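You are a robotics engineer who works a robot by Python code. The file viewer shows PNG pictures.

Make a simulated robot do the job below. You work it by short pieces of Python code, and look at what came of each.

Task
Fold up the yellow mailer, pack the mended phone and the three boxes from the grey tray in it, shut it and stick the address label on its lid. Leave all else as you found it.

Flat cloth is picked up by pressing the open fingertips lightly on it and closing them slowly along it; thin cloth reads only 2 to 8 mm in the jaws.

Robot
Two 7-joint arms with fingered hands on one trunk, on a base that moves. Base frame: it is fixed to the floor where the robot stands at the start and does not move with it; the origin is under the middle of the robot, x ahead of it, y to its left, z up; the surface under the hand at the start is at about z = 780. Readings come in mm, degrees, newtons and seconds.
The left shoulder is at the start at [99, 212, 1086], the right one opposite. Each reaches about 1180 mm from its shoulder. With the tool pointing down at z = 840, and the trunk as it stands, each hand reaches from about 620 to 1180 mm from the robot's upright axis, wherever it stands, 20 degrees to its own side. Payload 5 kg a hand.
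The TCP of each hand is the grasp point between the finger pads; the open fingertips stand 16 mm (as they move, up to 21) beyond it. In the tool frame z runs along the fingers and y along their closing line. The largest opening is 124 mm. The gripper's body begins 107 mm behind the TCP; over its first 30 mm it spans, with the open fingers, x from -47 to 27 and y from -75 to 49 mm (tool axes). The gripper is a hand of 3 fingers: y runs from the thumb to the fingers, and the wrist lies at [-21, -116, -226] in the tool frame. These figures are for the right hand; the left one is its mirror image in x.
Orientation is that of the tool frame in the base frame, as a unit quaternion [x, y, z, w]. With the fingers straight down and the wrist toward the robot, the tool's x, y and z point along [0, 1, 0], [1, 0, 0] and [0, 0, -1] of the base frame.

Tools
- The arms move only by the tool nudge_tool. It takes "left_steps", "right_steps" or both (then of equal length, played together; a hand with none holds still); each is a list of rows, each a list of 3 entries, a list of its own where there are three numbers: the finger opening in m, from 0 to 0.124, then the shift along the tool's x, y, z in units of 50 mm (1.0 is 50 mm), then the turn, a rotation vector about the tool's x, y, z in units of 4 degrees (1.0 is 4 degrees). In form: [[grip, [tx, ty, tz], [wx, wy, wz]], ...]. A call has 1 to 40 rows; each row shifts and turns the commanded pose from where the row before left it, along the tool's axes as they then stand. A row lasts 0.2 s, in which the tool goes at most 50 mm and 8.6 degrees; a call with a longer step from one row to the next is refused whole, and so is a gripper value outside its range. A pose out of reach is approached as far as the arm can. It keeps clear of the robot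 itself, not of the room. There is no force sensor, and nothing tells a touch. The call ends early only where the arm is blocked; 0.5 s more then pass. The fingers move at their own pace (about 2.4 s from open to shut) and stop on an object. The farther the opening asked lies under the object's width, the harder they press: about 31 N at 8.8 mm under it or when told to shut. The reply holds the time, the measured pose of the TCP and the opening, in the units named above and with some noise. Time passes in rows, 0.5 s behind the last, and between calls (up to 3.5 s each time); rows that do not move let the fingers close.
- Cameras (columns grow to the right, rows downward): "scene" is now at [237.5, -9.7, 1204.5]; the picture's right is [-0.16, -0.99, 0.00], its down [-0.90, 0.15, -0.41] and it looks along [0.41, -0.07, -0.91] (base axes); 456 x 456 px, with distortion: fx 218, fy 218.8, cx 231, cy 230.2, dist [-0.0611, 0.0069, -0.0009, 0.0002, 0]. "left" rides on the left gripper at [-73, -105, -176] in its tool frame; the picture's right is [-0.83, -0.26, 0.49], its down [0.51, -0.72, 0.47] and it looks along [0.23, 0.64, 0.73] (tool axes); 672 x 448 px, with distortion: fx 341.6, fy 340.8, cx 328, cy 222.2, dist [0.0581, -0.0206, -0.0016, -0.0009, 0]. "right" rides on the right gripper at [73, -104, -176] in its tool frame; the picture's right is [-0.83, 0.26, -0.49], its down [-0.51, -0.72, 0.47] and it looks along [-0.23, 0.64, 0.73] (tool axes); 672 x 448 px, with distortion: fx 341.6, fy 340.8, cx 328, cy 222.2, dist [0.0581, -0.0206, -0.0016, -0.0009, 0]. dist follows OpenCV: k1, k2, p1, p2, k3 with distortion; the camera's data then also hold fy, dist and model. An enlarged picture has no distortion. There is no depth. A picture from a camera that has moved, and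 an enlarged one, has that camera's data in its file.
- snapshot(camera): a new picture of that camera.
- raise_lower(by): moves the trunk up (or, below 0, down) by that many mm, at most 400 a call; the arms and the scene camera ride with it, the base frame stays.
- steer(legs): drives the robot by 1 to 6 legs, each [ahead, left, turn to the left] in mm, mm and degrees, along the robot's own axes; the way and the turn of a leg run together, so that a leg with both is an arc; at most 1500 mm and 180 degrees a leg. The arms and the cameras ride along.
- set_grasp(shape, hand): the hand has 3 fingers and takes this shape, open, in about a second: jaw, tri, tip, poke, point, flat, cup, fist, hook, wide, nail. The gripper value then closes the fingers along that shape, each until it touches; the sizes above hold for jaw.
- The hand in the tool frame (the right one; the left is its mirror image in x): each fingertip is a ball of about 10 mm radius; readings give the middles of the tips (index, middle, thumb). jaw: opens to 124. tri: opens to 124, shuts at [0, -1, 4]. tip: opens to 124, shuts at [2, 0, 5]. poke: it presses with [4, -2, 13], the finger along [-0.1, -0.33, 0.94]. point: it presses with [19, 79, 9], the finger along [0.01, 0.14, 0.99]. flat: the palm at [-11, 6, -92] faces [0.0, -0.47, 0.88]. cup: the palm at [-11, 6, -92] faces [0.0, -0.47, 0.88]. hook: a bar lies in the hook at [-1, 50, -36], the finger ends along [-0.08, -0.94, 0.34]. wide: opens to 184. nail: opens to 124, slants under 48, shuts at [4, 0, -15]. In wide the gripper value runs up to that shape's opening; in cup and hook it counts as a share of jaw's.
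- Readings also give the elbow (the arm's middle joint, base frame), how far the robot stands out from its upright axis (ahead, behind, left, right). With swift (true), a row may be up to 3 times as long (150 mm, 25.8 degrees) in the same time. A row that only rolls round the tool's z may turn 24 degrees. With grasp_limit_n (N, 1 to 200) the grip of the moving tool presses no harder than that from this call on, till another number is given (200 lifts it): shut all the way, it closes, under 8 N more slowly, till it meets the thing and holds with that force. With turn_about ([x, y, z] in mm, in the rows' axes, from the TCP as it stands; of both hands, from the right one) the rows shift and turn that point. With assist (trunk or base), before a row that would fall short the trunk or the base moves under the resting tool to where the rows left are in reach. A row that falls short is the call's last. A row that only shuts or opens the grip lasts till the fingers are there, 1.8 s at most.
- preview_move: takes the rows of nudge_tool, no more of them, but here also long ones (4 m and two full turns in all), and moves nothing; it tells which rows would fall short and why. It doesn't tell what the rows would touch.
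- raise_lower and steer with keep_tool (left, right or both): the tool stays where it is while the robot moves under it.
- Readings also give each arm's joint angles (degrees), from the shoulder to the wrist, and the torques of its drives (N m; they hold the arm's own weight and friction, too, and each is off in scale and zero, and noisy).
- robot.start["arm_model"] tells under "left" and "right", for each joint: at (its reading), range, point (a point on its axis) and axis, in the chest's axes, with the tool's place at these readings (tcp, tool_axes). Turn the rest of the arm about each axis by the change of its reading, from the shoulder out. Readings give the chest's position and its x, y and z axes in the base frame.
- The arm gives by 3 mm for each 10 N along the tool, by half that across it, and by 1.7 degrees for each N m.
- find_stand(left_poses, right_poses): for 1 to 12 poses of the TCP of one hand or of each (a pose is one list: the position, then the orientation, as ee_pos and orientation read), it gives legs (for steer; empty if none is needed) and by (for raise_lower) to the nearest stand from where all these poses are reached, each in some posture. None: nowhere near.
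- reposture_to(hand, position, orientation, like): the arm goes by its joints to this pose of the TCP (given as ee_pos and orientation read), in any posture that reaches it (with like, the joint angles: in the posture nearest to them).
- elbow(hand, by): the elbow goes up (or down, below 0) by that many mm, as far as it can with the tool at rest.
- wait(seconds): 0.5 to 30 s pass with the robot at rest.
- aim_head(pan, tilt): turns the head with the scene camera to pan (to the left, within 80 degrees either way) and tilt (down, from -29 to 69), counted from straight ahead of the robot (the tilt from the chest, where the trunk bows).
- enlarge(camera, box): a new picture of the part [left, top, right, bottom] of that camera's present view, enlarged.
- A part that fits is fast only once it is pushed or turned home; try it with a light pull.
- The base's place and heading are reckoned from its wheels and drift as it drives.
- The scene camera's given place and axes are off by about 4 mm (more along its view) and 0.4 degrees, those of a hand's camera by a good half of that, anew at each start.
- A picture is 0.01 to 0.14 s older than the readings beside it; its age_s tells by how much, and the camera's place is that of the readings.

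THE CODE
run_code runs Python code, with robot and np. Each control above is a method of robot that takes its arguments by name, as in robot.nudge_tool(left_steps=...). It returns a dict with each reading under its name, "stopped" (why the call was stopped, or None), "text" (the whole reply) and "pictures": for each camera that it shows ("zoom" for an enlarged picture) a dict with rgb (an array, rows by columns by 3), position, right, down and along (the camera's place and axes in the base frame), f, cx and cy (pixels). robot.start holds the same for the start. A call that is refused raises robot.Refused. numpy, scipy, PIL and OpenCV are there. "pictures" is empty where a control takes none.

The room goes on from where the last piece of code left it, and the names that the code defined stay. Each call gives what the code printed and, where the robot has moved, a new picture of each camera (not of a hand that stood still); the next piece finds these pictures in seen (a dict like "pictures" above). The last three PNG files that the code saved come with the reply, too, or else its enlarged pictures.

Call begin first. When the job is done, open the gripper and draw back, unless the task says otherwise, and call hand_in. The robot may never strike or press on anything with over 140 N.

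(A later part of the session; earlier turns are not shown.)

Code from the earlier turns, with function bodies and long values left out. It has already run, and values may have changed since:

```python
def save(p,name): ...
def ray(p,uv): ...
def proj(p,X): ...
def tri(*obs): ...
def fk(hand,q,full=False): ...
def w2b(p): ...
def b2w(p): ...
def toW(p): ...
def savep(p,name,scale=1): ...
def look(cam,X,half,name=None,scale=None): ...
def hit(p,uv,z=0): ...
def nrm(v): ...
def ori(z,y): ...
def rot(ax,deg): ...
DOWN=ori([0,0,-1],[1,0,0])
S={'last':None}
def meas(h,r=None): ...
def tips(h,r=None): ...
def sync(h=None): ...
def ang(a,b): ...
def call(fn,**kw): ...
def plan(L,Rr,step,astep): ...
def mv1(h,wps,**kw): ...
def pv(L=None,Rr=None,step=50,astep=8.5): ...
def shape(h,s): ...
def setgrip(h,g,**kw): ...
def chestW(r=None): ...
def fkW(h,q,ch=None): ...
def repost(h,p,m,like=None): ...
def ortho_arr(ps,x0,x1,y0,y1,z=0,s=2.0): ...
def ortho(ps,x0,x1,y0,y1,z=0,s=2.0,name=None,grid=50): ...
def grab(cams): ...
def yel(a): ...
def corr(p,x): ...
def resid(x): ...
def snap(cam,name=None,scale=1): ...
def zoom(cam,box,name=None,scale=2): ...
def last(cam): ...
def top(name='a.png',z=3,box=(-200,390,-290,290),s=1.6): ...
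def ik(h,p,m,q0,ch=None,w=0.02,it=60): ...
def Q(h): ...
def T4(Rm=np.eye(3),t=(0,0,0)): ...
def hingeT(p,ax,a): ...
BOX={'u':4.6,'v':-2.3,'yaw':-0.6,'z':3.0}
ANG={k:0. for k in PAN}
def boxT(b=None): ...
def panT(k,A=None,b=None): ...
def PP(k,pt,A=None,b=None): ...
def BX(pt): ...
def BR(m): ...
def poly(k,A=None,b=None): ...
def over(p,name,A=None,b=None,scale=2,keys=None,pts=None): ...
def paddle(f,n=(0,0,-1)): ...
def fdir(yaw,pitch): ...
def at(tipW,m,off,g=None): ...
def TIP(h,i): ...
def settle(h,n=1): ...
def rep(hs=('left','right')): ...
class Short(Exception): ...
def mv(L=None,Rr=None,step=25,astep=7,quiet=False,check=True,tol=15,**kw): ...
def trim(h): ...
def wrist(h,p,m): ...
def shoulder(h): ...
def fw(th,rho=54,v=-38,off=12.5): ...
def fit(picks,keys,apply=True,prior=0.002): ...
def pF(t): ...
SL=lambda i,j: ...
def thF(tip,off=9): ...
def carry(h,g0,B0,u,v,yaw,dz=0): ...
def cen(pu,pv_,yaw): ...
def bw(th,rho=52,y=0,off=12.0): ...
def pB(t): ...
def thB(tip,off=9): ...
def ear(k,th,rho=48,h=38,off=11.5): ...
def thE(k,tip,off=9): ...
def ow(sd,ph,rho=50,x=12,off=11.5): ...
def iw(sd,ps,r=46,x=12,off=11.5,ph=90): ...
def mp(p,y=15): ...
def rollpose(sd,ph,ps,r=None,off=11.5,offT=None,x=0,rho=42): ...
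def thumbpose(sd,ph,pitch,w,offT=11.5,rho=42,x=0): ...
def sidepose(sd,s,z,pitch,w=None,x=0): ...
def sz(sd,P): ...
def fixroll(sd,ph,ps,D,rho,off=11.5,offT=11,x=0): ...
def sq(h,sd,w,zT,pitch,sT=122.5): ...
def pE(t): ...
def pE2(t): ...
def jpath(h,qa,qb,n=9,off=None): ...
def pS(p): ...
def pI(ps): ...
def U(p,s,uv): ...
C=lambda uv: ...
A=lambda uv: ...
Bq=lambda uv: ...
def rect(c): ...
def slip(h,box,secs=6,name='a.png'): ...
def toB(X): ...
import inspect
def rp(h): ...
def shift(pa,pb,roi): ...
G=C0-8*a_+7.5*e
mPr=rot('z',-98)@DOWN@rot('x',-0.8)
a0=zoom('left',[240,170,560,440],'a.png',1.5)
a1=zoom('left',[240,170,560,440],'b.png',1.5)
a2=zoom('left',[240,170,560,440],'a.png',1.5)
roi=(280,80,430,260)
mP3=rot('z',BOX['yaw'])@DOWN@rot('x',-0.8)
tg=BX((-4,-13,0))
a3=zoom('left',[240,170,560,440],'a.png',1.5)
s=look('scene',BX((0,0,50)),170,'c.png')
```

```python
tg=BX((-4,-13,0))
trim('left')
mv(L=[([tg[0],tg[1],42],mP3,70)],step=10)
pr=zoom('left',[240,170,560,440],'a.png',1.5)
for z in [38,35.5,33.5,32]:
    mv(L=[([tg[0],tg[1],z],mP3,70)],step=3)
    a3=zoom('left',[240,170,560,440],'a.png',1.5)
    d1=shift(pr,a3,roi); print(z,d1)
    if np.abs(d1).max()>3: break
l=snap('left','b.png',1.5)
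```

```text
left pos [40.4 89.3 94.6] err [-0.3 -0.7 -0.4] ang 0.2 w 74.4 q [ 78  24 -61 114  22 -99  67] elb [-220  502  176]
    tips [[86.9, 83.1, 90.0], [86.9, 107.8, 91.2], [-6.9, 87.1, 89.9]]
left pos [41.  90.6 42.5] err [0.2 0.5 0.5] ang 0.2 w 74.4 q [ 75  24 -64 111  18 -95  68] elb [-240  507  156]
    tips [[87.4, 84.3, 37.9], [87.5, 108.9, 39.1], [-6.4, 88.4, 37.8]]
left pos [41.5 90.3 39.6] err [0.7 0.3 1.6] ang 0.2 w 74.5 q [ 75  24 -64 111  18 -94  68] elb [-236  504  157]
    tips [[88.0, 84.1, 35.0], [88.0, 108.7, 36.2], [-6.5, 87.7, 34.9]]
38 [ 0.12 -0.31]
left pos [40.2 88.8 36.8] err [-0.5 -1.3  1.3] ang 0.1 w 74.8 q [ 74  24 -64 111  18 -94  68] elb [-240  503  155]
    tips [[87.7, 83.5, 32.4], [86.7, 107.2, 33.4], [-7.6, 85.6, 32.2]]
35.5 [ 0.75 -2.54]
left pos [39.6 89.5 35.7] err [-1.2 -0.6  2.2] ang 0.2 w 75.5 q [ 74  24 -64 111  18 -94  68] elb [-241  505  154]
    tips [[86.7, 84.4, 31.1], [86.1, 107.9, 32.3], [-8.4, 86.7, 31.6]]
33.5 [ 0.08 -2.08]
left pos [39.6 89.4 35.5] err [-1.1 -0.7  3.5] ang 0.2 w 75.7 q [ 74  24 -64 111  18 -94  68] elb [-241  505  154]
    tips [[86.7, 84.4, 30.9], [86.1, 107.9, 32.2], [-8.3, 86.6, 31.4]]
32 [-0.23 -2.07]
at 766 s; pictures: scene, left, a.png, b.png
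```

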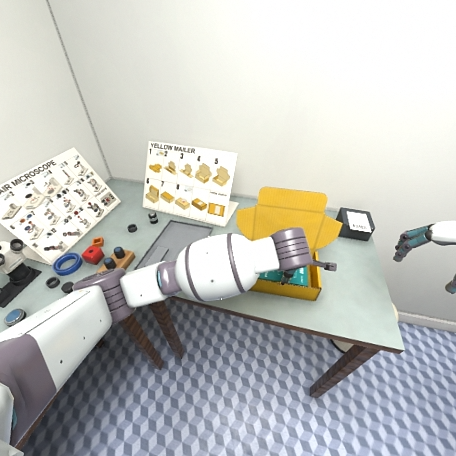

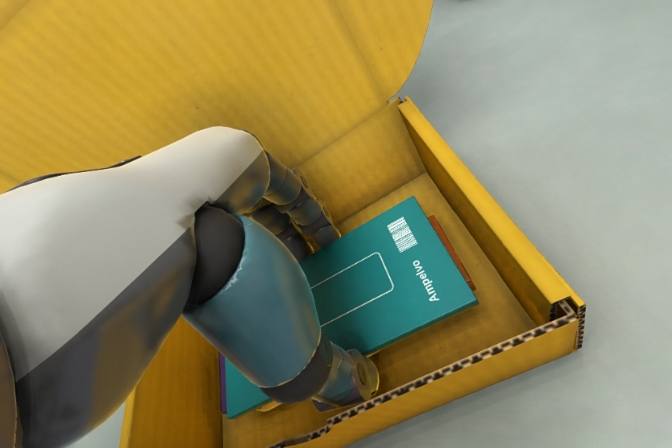

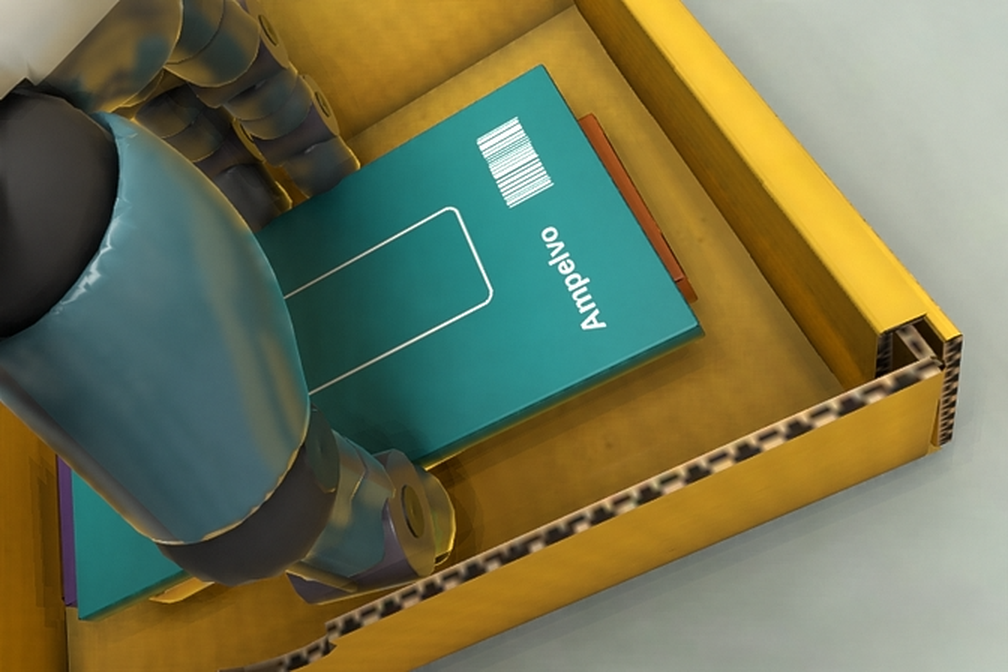

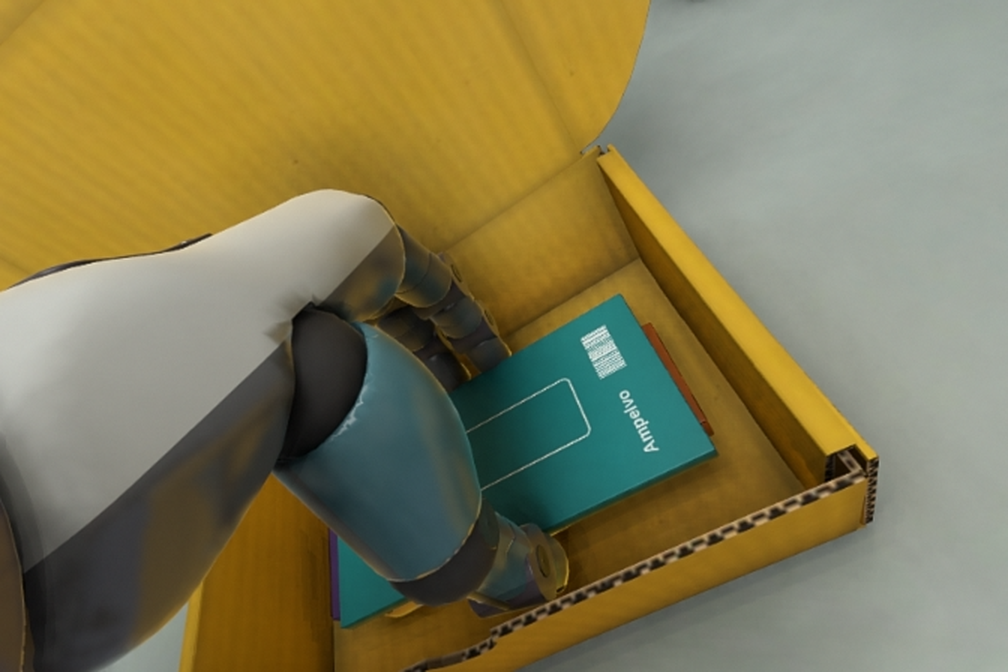

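```python
mv(L=[([tg[0],tg[1],35],mP3,70)],step=3,quiet=True)
mv(L=[([tg[0]+1,tg[1],35.5],mP3,84)],step=3); call('wait',seconds=1.0); rp('left')
mv(L=[([tg[0]+1,tg[1],48],mP3,84)],step=3)
l=snap('left','a.png',1.5)
mv(L=[([tg[0],tg[1],115],mP3,84)],step=10)
l=snap('left','b.png',1.5)
mv(L=[([10,250,135],mP3,84),([-10,340,150],mP3,100)],step=25,grasp_limit_n=200)
p4=look('scene',BX((0,0,50)),170,'c.png')
```

```text
left pos [41.1 89.2 35.4] err [-0.7 -0.9 -0.1] ang 0.2 w 79.2 q [ 74  24 -64 111  18 -94  68] elb [-237  505  154]
    tips [[90.0, 83.4, 31.3], [88.0, 107.6, 31.2], [-9.8, 86.1, 31.0]]
left [40.9 89.1 35.4] tips [[92.2, 83.3, 31.0], [90.4, 108.0, 32.0], [-12.6, 87.1, 30.2]]
left pos [40.  90.  47.3] err [-1.8 -0.1 -0.7] ang 0.2 w 85.0 q [ 75  24 -63 112  18 -95  68] elb [-237  502  155]
    tips [[91.4, 84.3, 42.9], [89.6, 108.9, 43.9], [-13.5, 88.0, 42.1]]
left pos [ 40.5  88.8 115.5] err [-0.2 -1.2  0.5] ang 0.2 w 85.0 q [  79   24  -60  114   23 -101   67] elb [-214  497  182]
    tips [[91.9, 83.0, 111.1], [90.1, 107.6, 112.1], [-13.0, 86.9, 110.3]]
left pos [-10.1 340.  149.9] err [-0.1 -0.  -0.1] ang 0.2 w 101.9 q [ 71  55 -46 130  38 -89  60] elb [-357  718  253]
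    tips [[50.1, 335.5, 146.5], [49.4, 359.5, 146.0], [-71.2, 337.7, 145.3]]
at 774 s; pictures: scene, left, a.png, b.png, c.png
```

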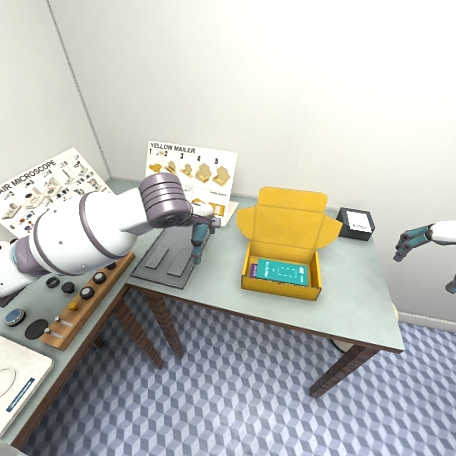

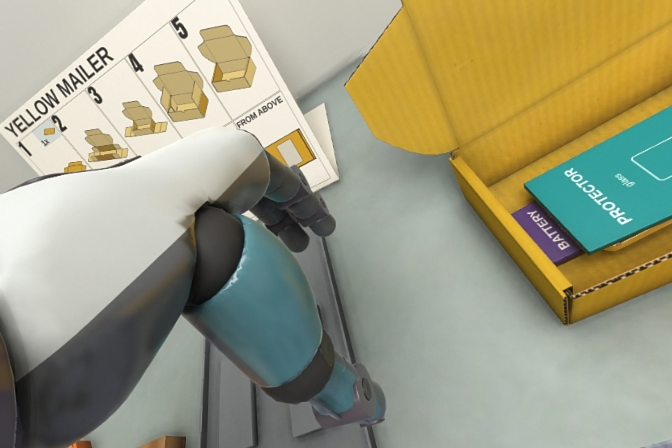

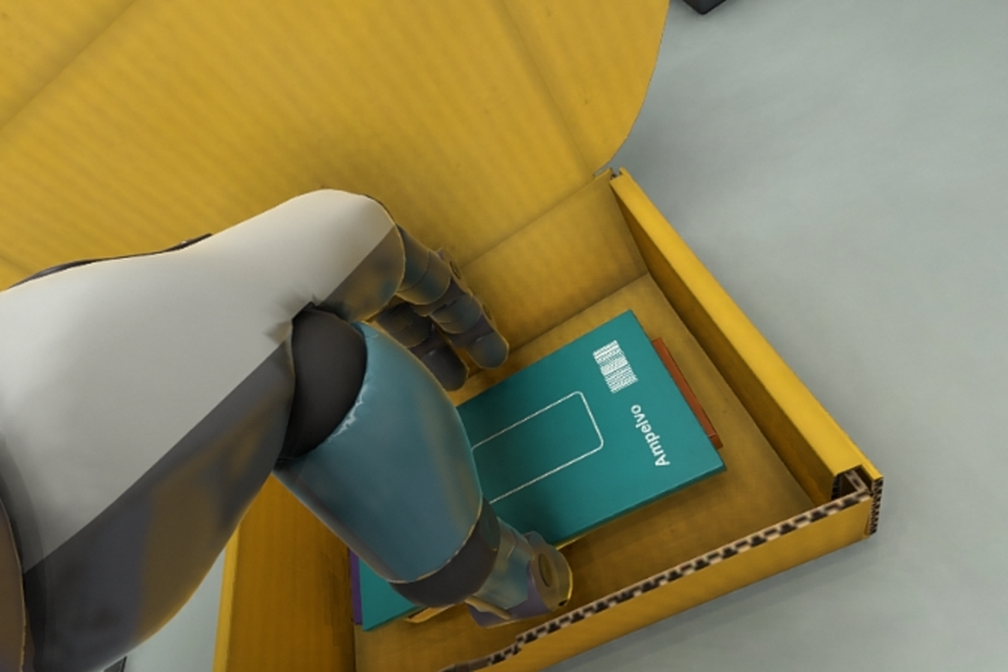

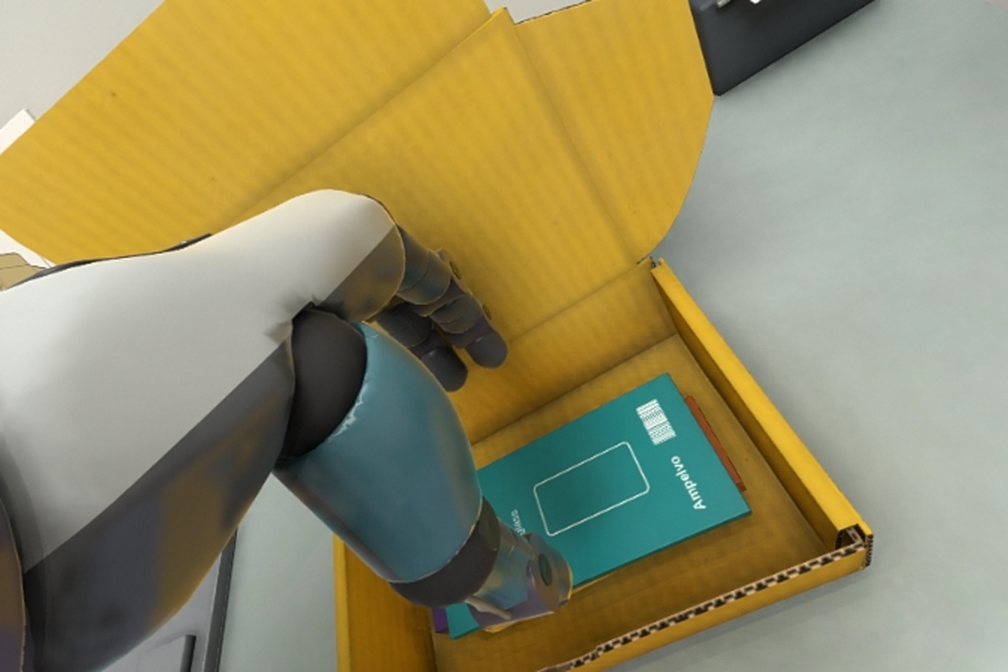

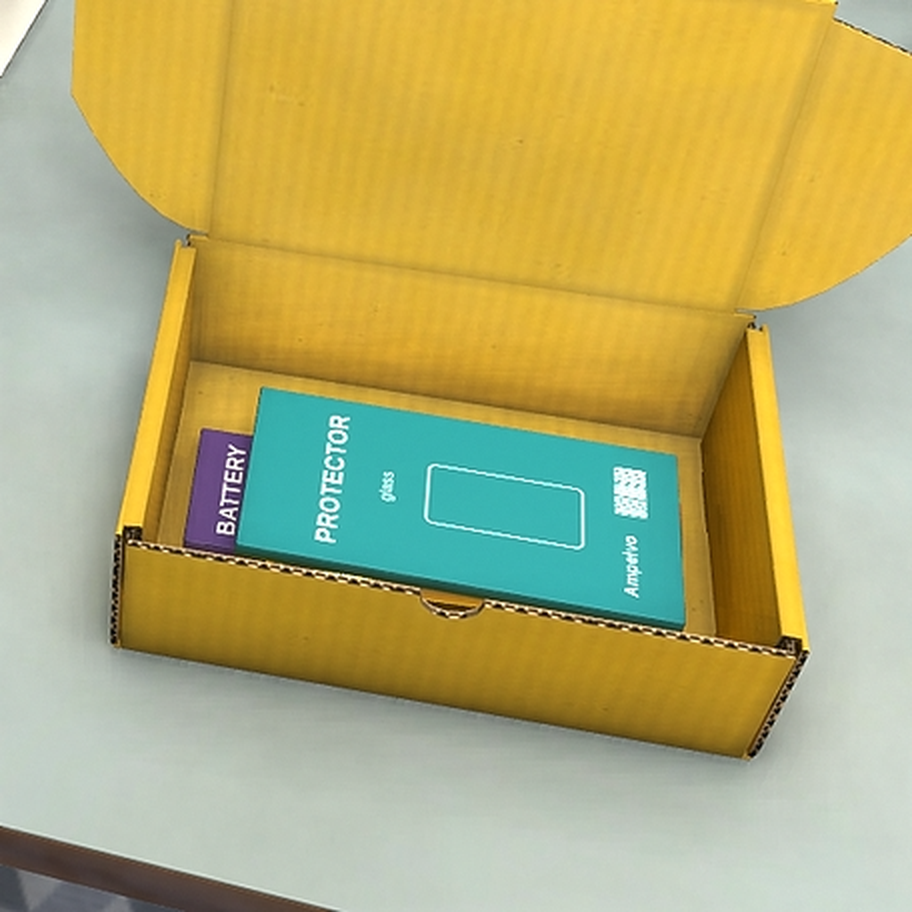

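```python
mv(L=[([-40,440,170],rot('z',-40)@DOWN,100)],step=25)
a=zoom('scene',[140,135,245,230],'a.png')
b=look('scene',[60,490,10],190,'b.png')
p5=look('scene',BX((40,0,130)),230,'c.png')
over(p5,'c.png')
```

```text
left pos [-40.3 438.6 169.5] err [-0.3 -1.4 -0.5] ang 0.4 w 102.2 q [ 66  76 -39 123  80 -59   1] elb [-470  797  360]
    tips [[0.4, 394.1, 165.1], [16.3, 412.1, 164.7], [-87.6, 477.6, 165.7]]
at 776 s; pictures: scene, left, a.png, b.png, c.png
```

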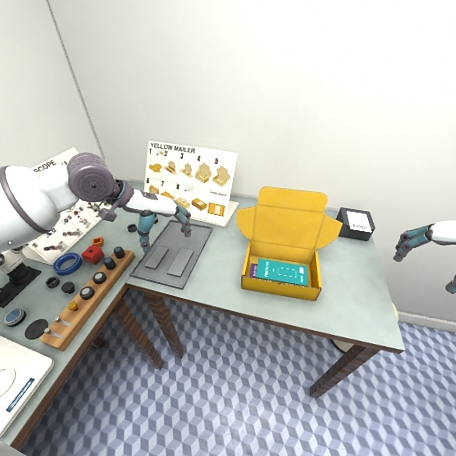

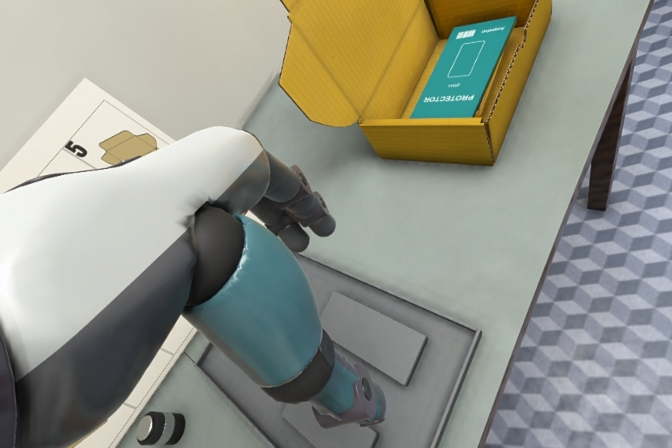

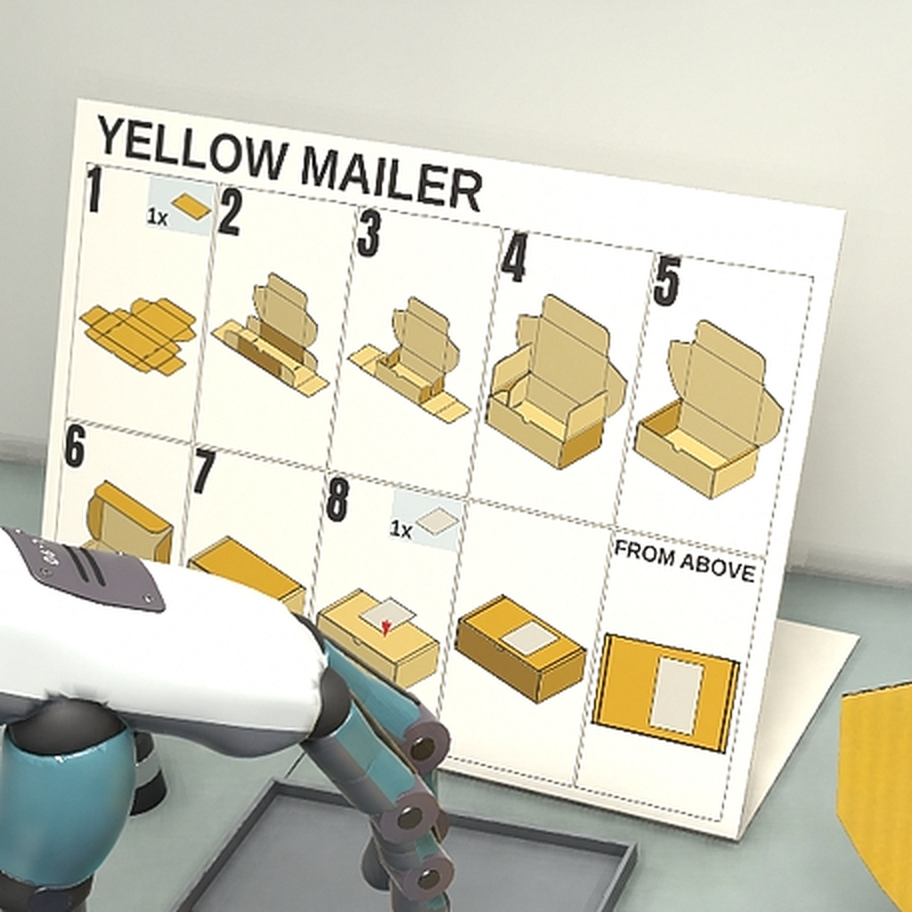

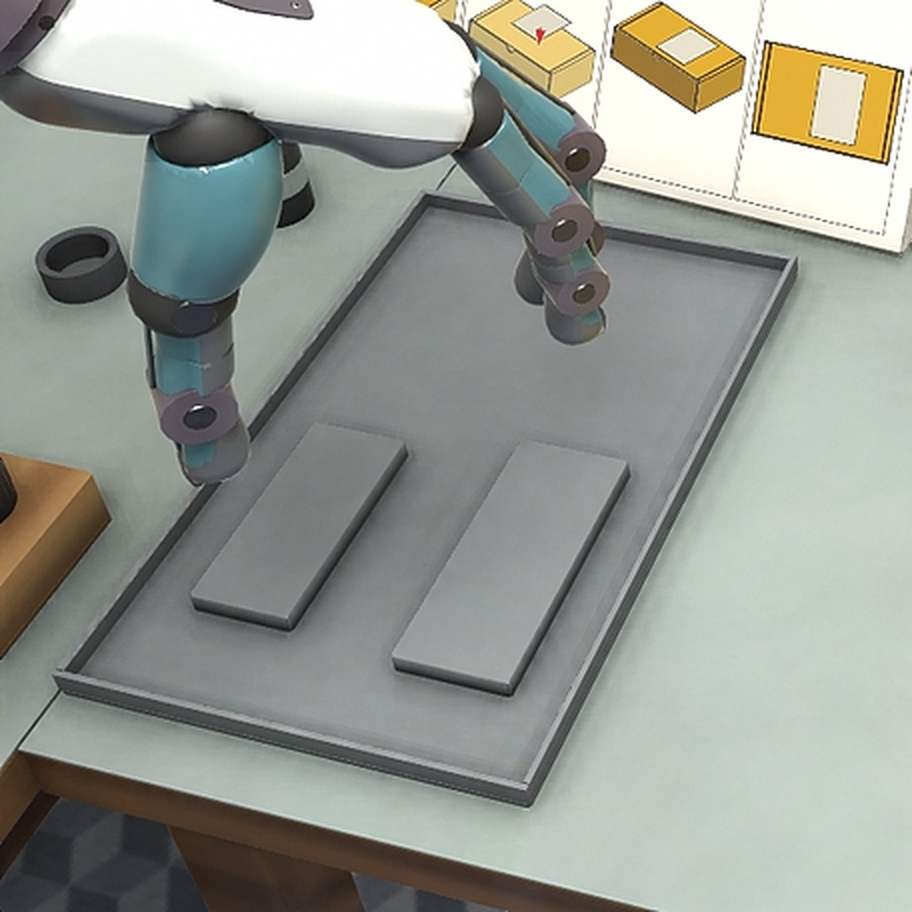

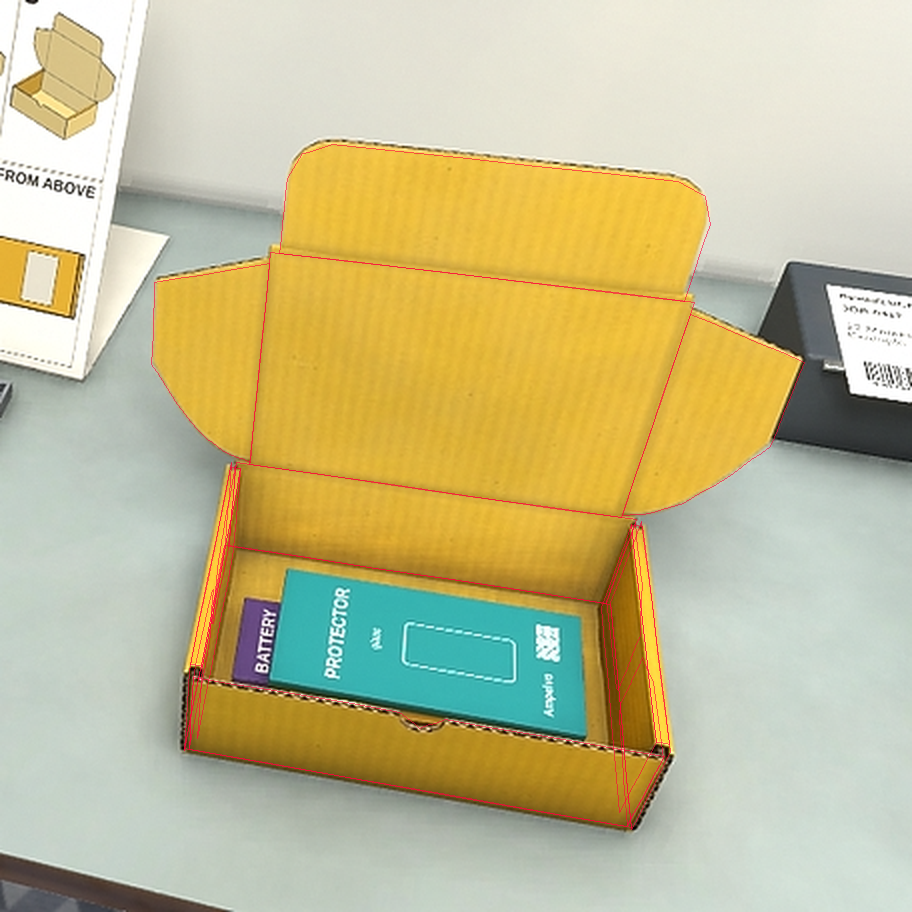

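```python
def un(v): v=np.array(v,float); return v/np.linalg.norm(v)
def wingframe(side,rho,lid=None):
    A=dict(ANG); A['w'+side]=rho
    if lid is not None: A['lid']=lid
    sg=1 if side=='L' else -1; k='w'+side
    o=PP(k,(143.3,sg*104.5),A); sh=un(PP(k,(243.3,sg*104.5),A)-o); wh=un(PP(k,(143.3,sg*164.5),A)-o)
    n=sg*np.cross(wh,sh)
    return o,sh,wh,n
def wingpose(side,rho,s=108,w=33,beta=20,gam=12,back=0):
    o,sh,wh,n=wingframe(side,rho)
    b=np.radians(beta)
    z=-(np.cos(b)*sh+np.sin(b)*wh)
    m=ori(z,n)@rot('x',gam)
    p=o+s*sh+w*wh-z*back
    return p,m
print(wingframe('L',0)); print(wingframe('R',0))
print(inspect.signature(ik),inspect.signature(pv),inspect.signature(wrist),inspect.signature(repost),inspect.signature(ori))
for gam in [12,-12]:
  for rho in [0,40,60,70,80]:
    out=[]
    for side,sx in [('L',-1),('R',1)]:
        p,m=wingpose(side,rho,gam=gam)
        wr=p+m@np.array([-21*sx,-116,-226]); cam=p+m@np.array([73*sx,-104,-176])
        out.append((p.round(),wr.round(),cam.round()))
    print(gam,rho,out[1],'wr dist',np.linalg.norm(out[0][1]-out[1][1]).round(),'cam dist',np.linalg.norm(out[0][2]-out[1][2]).round())
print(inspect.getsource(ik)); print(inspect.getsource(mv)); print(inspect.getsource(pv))
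```

```text
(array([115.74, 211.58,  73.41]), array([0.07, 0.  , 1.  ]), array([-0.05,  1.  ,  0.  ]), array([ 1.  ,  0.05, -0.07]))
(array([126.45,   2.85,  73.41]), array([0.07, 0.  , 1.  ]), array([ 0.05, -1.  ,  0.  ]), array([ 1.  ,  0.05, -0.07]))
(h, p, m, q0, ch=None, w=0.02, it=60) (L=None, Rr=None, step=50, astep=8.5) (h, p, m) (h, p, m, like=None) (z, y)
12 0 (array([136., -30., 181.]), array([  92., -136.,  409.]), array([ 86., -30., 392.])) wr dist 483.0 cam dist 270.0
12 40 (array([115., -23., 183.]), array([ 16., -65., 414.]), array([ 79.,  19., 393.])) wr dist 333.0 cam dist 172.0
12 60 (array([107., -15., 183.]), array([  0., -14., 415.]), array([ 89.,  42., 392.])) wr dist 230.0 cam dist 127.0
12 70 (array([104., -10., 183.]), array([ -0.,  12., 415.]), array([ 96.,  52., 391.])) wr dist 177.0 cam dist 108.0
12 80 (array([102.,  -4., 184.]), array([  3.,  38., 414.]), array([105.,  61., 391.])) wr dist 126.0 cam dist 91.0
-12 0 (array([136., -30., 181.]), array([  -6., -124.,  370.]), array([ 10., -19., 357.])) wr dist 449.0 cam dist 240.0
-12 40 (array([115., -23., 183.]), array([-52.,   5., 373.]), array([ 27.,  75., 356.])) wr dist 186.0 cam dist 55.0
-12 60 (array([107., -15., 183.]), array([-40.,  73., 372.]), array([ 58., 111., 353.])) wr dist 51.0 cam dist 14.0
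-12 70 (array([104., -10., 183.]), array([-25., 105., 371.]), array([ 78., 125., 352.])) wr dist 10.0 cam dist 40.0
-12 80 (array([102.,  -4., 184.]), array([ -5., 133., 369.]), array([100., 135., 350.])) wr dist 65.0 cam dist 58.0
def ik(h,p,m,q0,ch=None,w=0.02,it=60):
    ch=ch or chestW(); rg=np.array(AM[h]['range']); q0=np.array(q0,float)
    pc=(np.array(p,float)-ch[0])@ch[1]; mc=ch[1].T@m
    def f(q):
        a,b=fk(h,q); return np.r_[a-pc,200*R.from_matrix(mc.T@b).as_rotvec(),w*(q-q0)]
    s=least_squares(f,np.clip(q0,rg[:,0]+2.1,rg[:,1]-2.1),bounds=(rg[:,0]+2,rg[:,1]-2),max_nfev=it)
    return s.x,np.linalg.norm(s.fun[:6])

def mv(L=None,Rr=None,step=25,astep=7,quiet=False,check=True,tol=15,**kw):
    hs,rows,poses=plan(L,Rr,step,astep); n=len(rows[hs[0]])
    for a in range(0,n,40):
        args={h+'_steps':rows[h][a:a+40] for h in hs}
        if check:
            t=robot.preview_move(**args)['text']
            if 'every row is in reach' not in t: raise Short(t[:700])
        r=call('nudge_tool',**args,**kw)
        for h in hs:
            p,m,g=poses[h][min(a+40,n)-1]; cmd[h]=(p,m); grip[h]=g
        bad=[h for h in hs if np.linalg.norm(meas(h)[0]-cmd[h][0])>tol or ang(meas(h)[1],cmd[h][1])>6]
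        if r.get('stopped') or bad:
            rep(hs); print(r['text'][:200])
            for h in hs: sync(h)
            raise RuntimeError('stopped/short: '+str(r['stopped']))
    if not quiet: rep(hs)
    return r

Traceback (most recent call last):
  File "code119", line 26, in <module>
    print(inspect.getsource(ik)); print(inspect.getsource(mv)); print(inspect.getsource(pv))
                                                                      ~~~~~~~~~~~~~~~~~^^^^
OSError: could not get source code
at 776 s; pictures: none, as the robot has not moved
```

```python
gam=15
pl,ml=wingpose('L',0,gam=gam,back=45); pr_,mr=wingpose('R',0,gam=gam,back=45)
print(pl,pr_)
mv(L=[([30,360,270],None,50),(pl+[0,0,25],ml,50),(pl,ml,50)],Rr=[([30,-180,270],None,50),(pr_+[0,0,25],mr,50),(pr_,mr,50)],step=30)
trim('left'); trim('right')
l=snap('left',None); r=snap('right',None); s=look('scene',BX((60,0,170)),230,None)
over(l,'a.png',scale=1.5); over(r,'b.png',scale=1.5); over(s,'c.png')
```

```text
[124.33 260.48 223.29] [139.99 -44.91 223.29]
left pos [124.  259.8 224.6] err [-0.3 -0.7  1.3] ang 0.3 w 48.4 q [ 88  40 -47  98  68 -88  52] elb [-233  627  286]
    tips [[156.5, 249.1, 211.2], [154.9, 272.4, 203.7], [89.1, 259.8, 231.5]]
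right pos [138.7 -43.1 223.1] err [-1.3  1.8 -0.2] ang 0.2 w 49.7 q [101  46 -64  92  82 -77  44] elb [-237 -412  359]
    tips [[169.0, -28.6, 210.3], [170.8, -51.0, 202.6], [104.1, -46.6, 231.1]]
left pos [125.3 260.3 221.6] err [ 0.9 -0.1 -1.7] ang 0.3 w 48.4 q [ 88  40 -47  98  68 -88  52] elb [-232  626  282]
    tips [[157.8, 249.6, 208.2], [156.2, 272.9, 200.7], [90.4, 260.4, 228.5]]
right pos [141.8 -46.  222.7] err [ 1.8 -1.1 -0.6] ang 0.1 w 49.7 q [101  46 -64  92  82 -77  43] elb [-236 -410  361]
    tips [[172.1, -31.4, 209.9], [174.0, -53.8, 202.2], [107.2, -49.6, 230.6]]
at 781 s; pictures: scene, right, left, a.png, b.png, c.png
```

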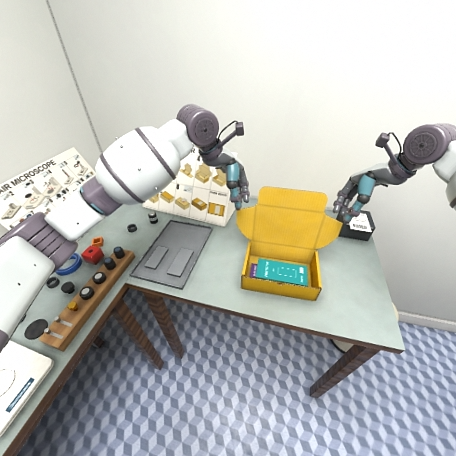

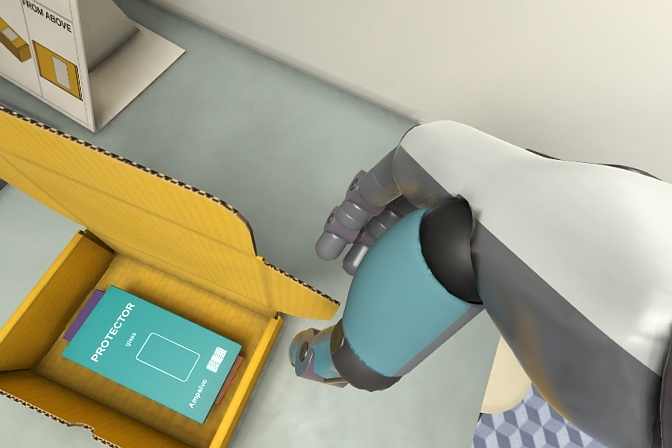

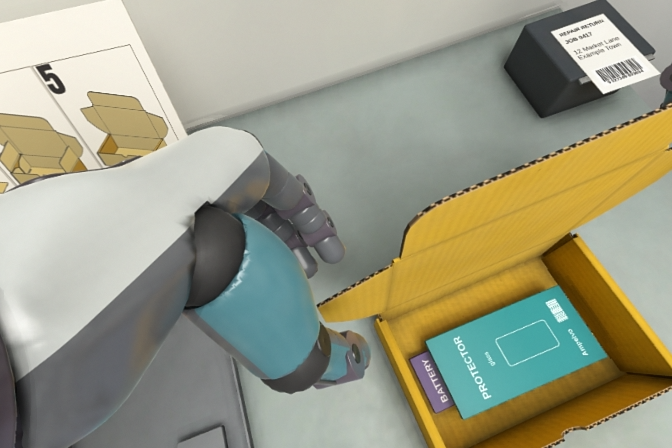

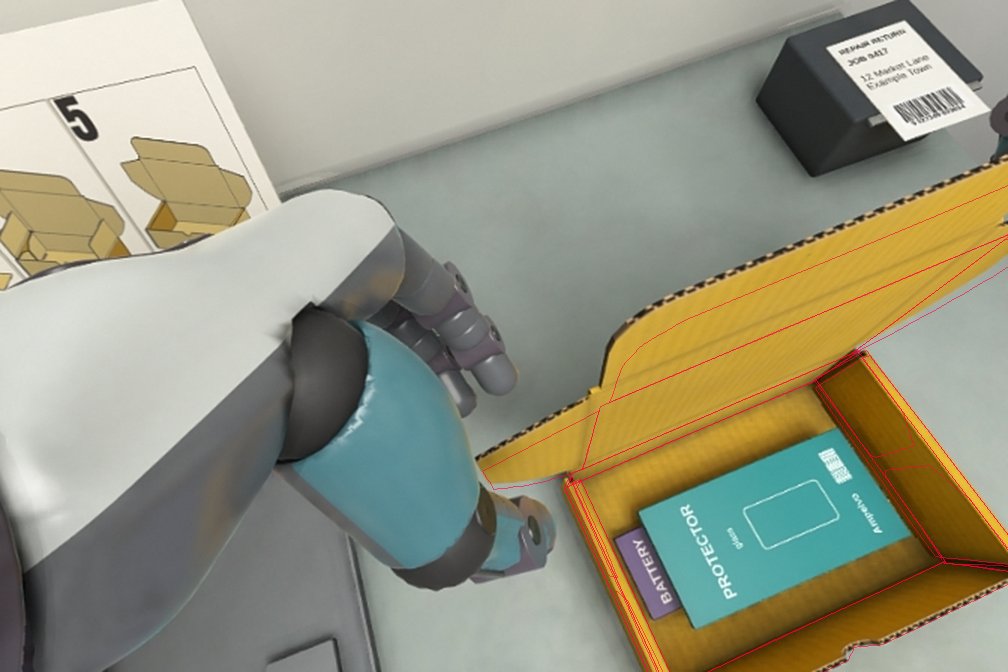

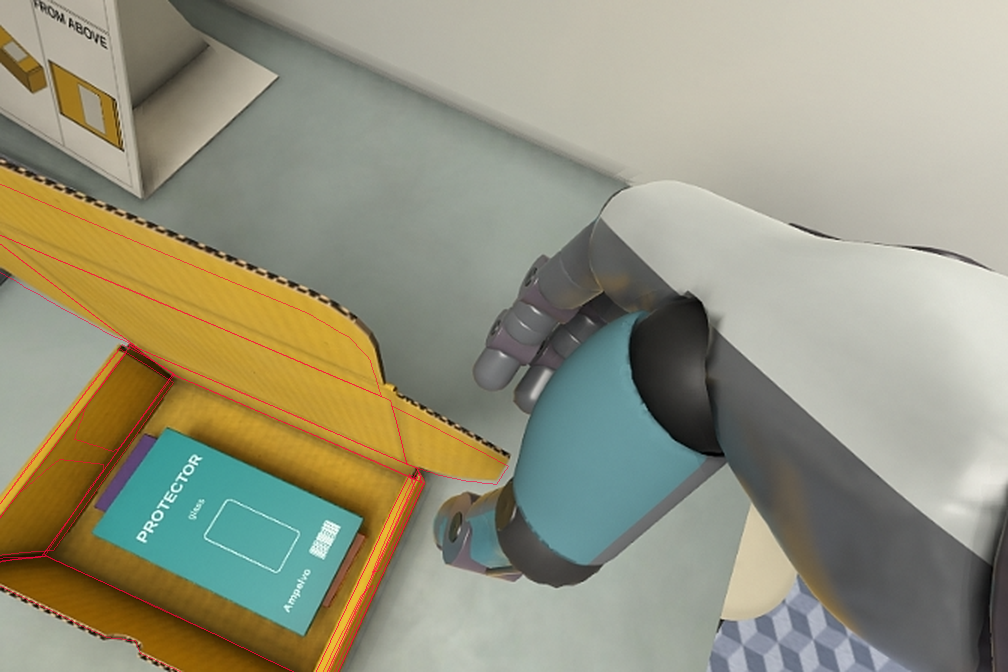

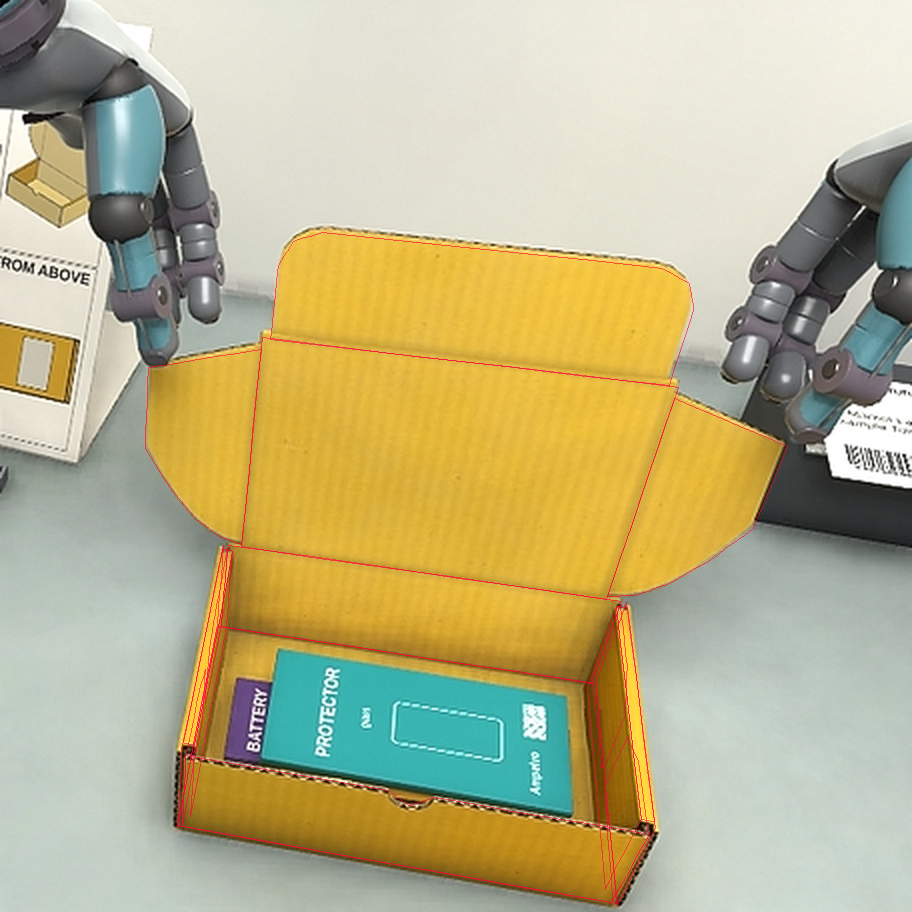

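```python
fit([(l,1.5,'wL',(260,164.5),(478,459)),(l,1.5,'lid',(287,104.5),(591,390)),(r,1.5,'wR',(260,-164.5),(509,455)),(r,1.5,'lid',(287,-104.5),(396,386))],['lid'])
LAB=[zoom('left',[490,0,672,130],'a.png',1.5)]
pl,ml=wingpose('L',0,s=106,gam=gam); pr_,mr=wingpose('R',0,s=106,gam=gam)
mv(L=[(pl,ml,36)],Rr=[(pr_,mr,36)],step=10)
trim('left'); trim('right')
l=zoom('left',[240,170,500,400],'b.png',1.5); r=zoom('right',[170,170,430,400],'c.png',1.5)
```

```text
{'lid': -4.9} res [ 0.2  0.3  0.8  0.6  1.9 -0.1  1.2 -0. ]
left pos [127.4 243.7 178. ] err [-0.1 -1.5 -0.6] ang 0.2 w 37.0 q [ 86  38 -49  95  68 -86  52] elb [-229  613  265]
    tips [[151.3, 233.0, 166.6], [149.3, 254.9, 157.8], [99.8, 244.1, 185.9]]
right pos [142.8 -30.6 178.4] err [ 1.3 -1.2 -0.2] ang 0.3 w 35.1 q [ 99  44 -66  90  81 -76  43] elb [-229 -400  346]
    tips [[165.4, -17.3, 167.5], [166.4, -39.5, 160.2], [117.6, -33.5, 184.8]]
left pos [127.7 244.6 178.3] err [ 0.3 -0.6 -0.3] ang 0.3 w 36.5 q [ 87  38 -49  95  68 -87  52] elb [-228  609  267]
    tips [[151.6, 234.0, 166.7], [149.6, 256.0, 158.0], [99.1, 244.1, 185.5]]
right pos [140.6 -28.5 179. ] err [-0.9  0.9  0.4] ang 0.3 w 35.5 q [ 99  44 -66  89  81 -76  43] elb [-224 -397  343]
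    tips [[162.8, -16.3, 168.0], [163.5, -37.1, 159.5], [112.5, -31.1, 186.5]]
at 785 s; pictures: scene, right, left, a.png, b.png, c.png
```

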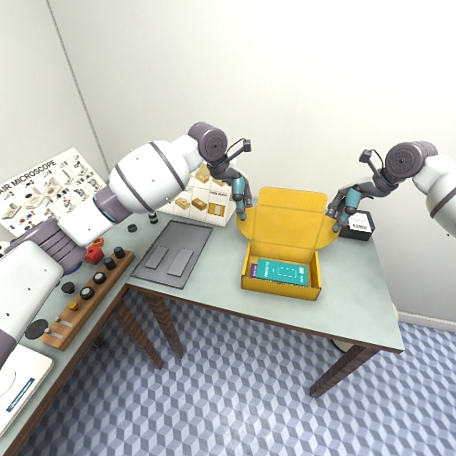

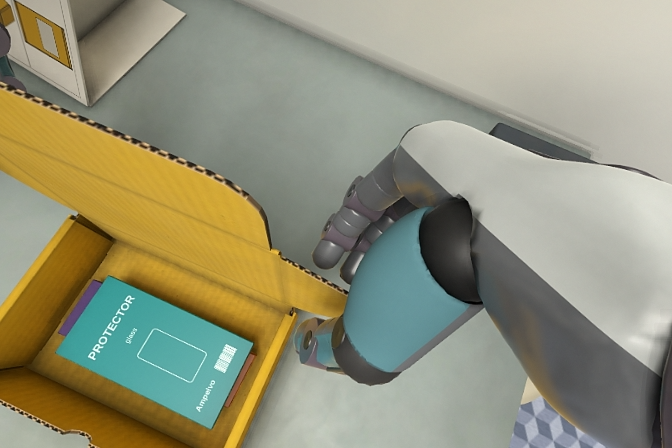

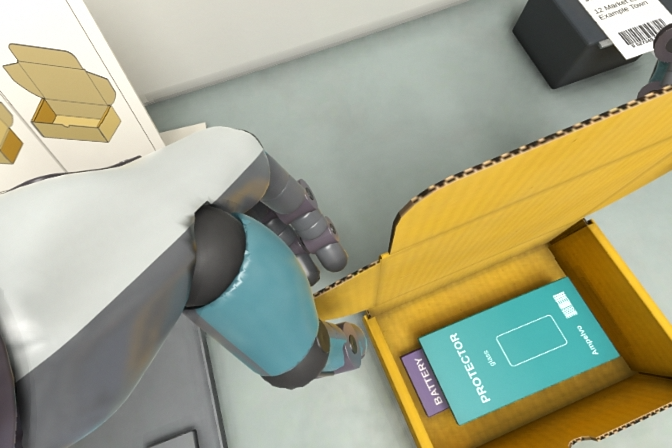

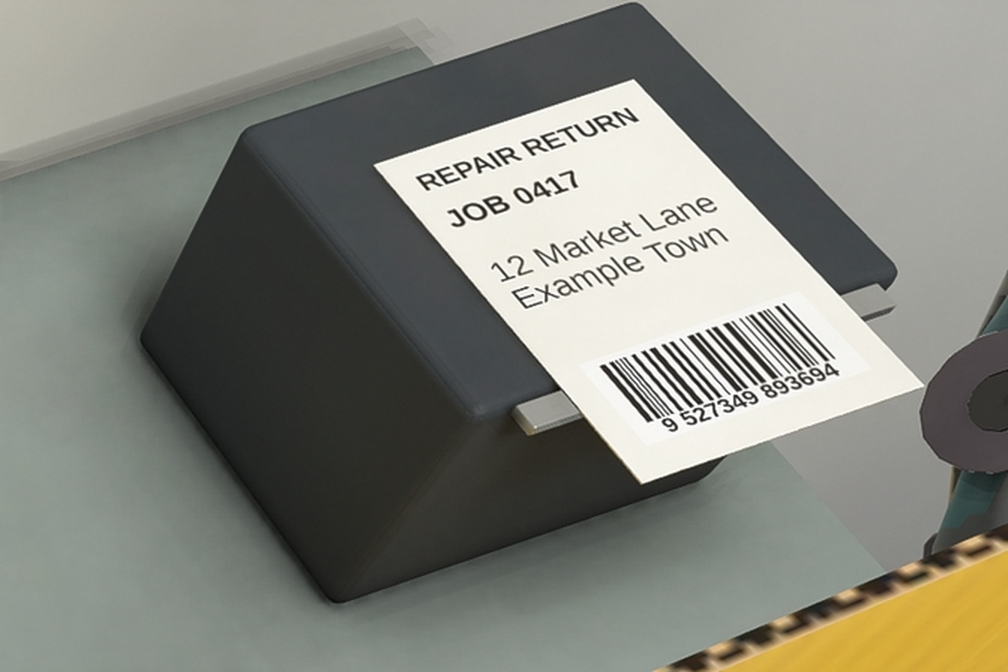

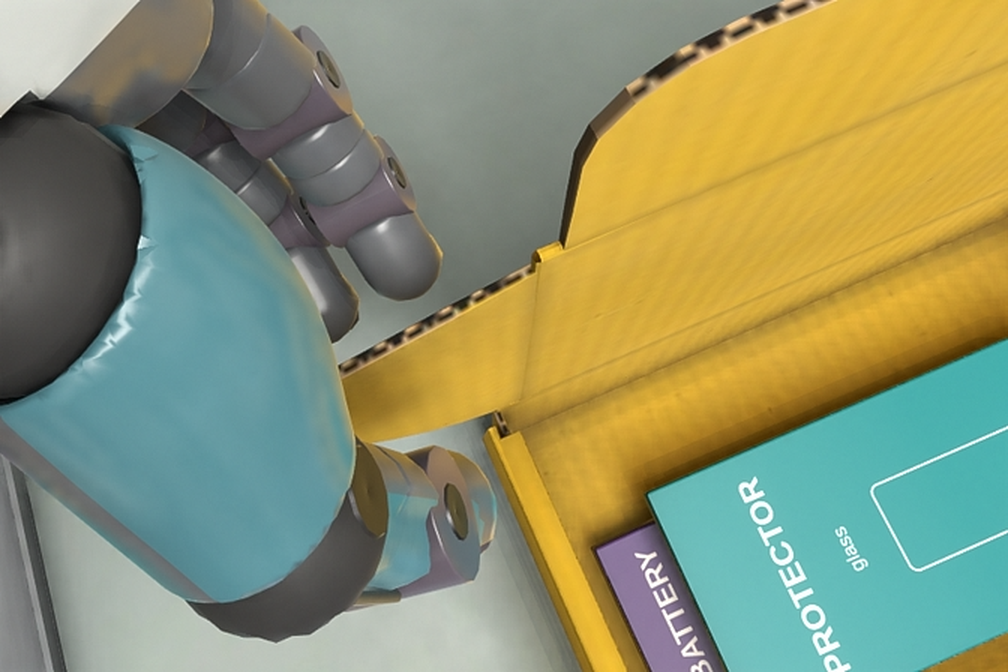

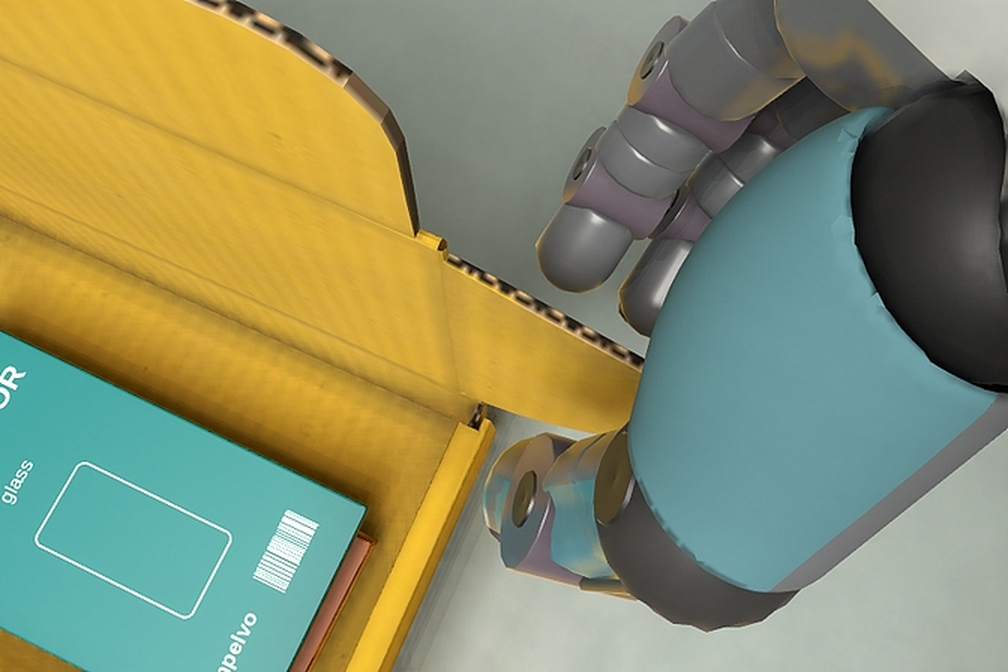

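```python
mv(L=[(None,None,0)],Rr=[(None,None,0)]); call('wait',seconds=0.8); rep()
def wingarc(r0,r1,n=None,g=0,**kw):
    n=n or int(abs(r1-r0)/4)+1
    rs=np.linspace(r0,r1,n+1)[1:]
    L=[wingpose('L',x,s=106,gam=gam)+(g,) for x in rs]; Rr=[wingpose('R',x,s=106,gam=gam)+(g,) for x in rs]
    return mv(L=L,Rr=Rr,**kw)
wingarc(0,35)
l=snap('left',None); r=snap('right',None); s=look('scene',BX((60,0,170)),230,None)
A=dict(ANG); A['wL']=A['wR']=35
over(l,'a.png',A,scale=1.5); over(r,'b.png',A,scale=1.5); over(s,'c.png',A)
```

```text
left pos [127.9 244.8 177.9] err [ 0.5 -0.4 -0.7] ang 0.3 w 0.7 q [ 87  38 -49  95  68 -86  52] elb [-226  613  268]
    tips [[136.1, 236.6, 173.6], [133.5, 258.5, 165.9], [117.9, 244.8, 178.6]]
right pos [140.1 -28.6 178.9] err [-1.4  0.8  0.3] ang 0.2 w 0.1 q [ 99  44 -66  90  81 -76  43] elb [-227 -399  343]
    tips [[142.9, -16.2, 176.9], [145.4, -40.5, 167.1], [127.4, -28.3, 181.4]]
left pos [128.  244.7 177.8] err [ 0.6 -0.5 -0.8] ang 0.3 w 0.7 q [ 87  38 -49  95  68 -86  52] elb [-226  613  268]
    tips [[136.2, 236.5, 173.5], [132.9, 257.8, 166.4], [118.0, 244.8, 178.5]]
right pos [140.2 -28.9 178.8] err [-1.4  0.5  0.2] ang 0.1 w 0.1 q [ 99  44 -66  90  81 -76  43] elb [-225 -394  342]
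    tips [[142.7, -18.0, 175.6], [145.5, -40.8, 167.0], [128.1, -29.0, 180.6]]
left pos [109.  241.2 181.6] err [-0.   2.9  0.6] ang 0.3 w 0.7 q [ 86  38 -51 106  52 -98  93] elb [-233  611  263]
    tips [[120.3, 239.4, 176.9], [105.3, 255.4, 171.3], [100.7, 235.4, 182.1]]
right pos [122.1 -28.  182.9] err [-0.4 -3.6  1.9] ang 0.4 w 0.1 q [100  46 -69 103  64 -84  89] elb [-240 -409  353]
    tips [[131.5, -21.1, 179.1], [119.4, -41.7, 172.2], [112.8, -22.2, 183.9]]
at 791 s; pictures: scene, right, left, a.png, b.png, c.png
```

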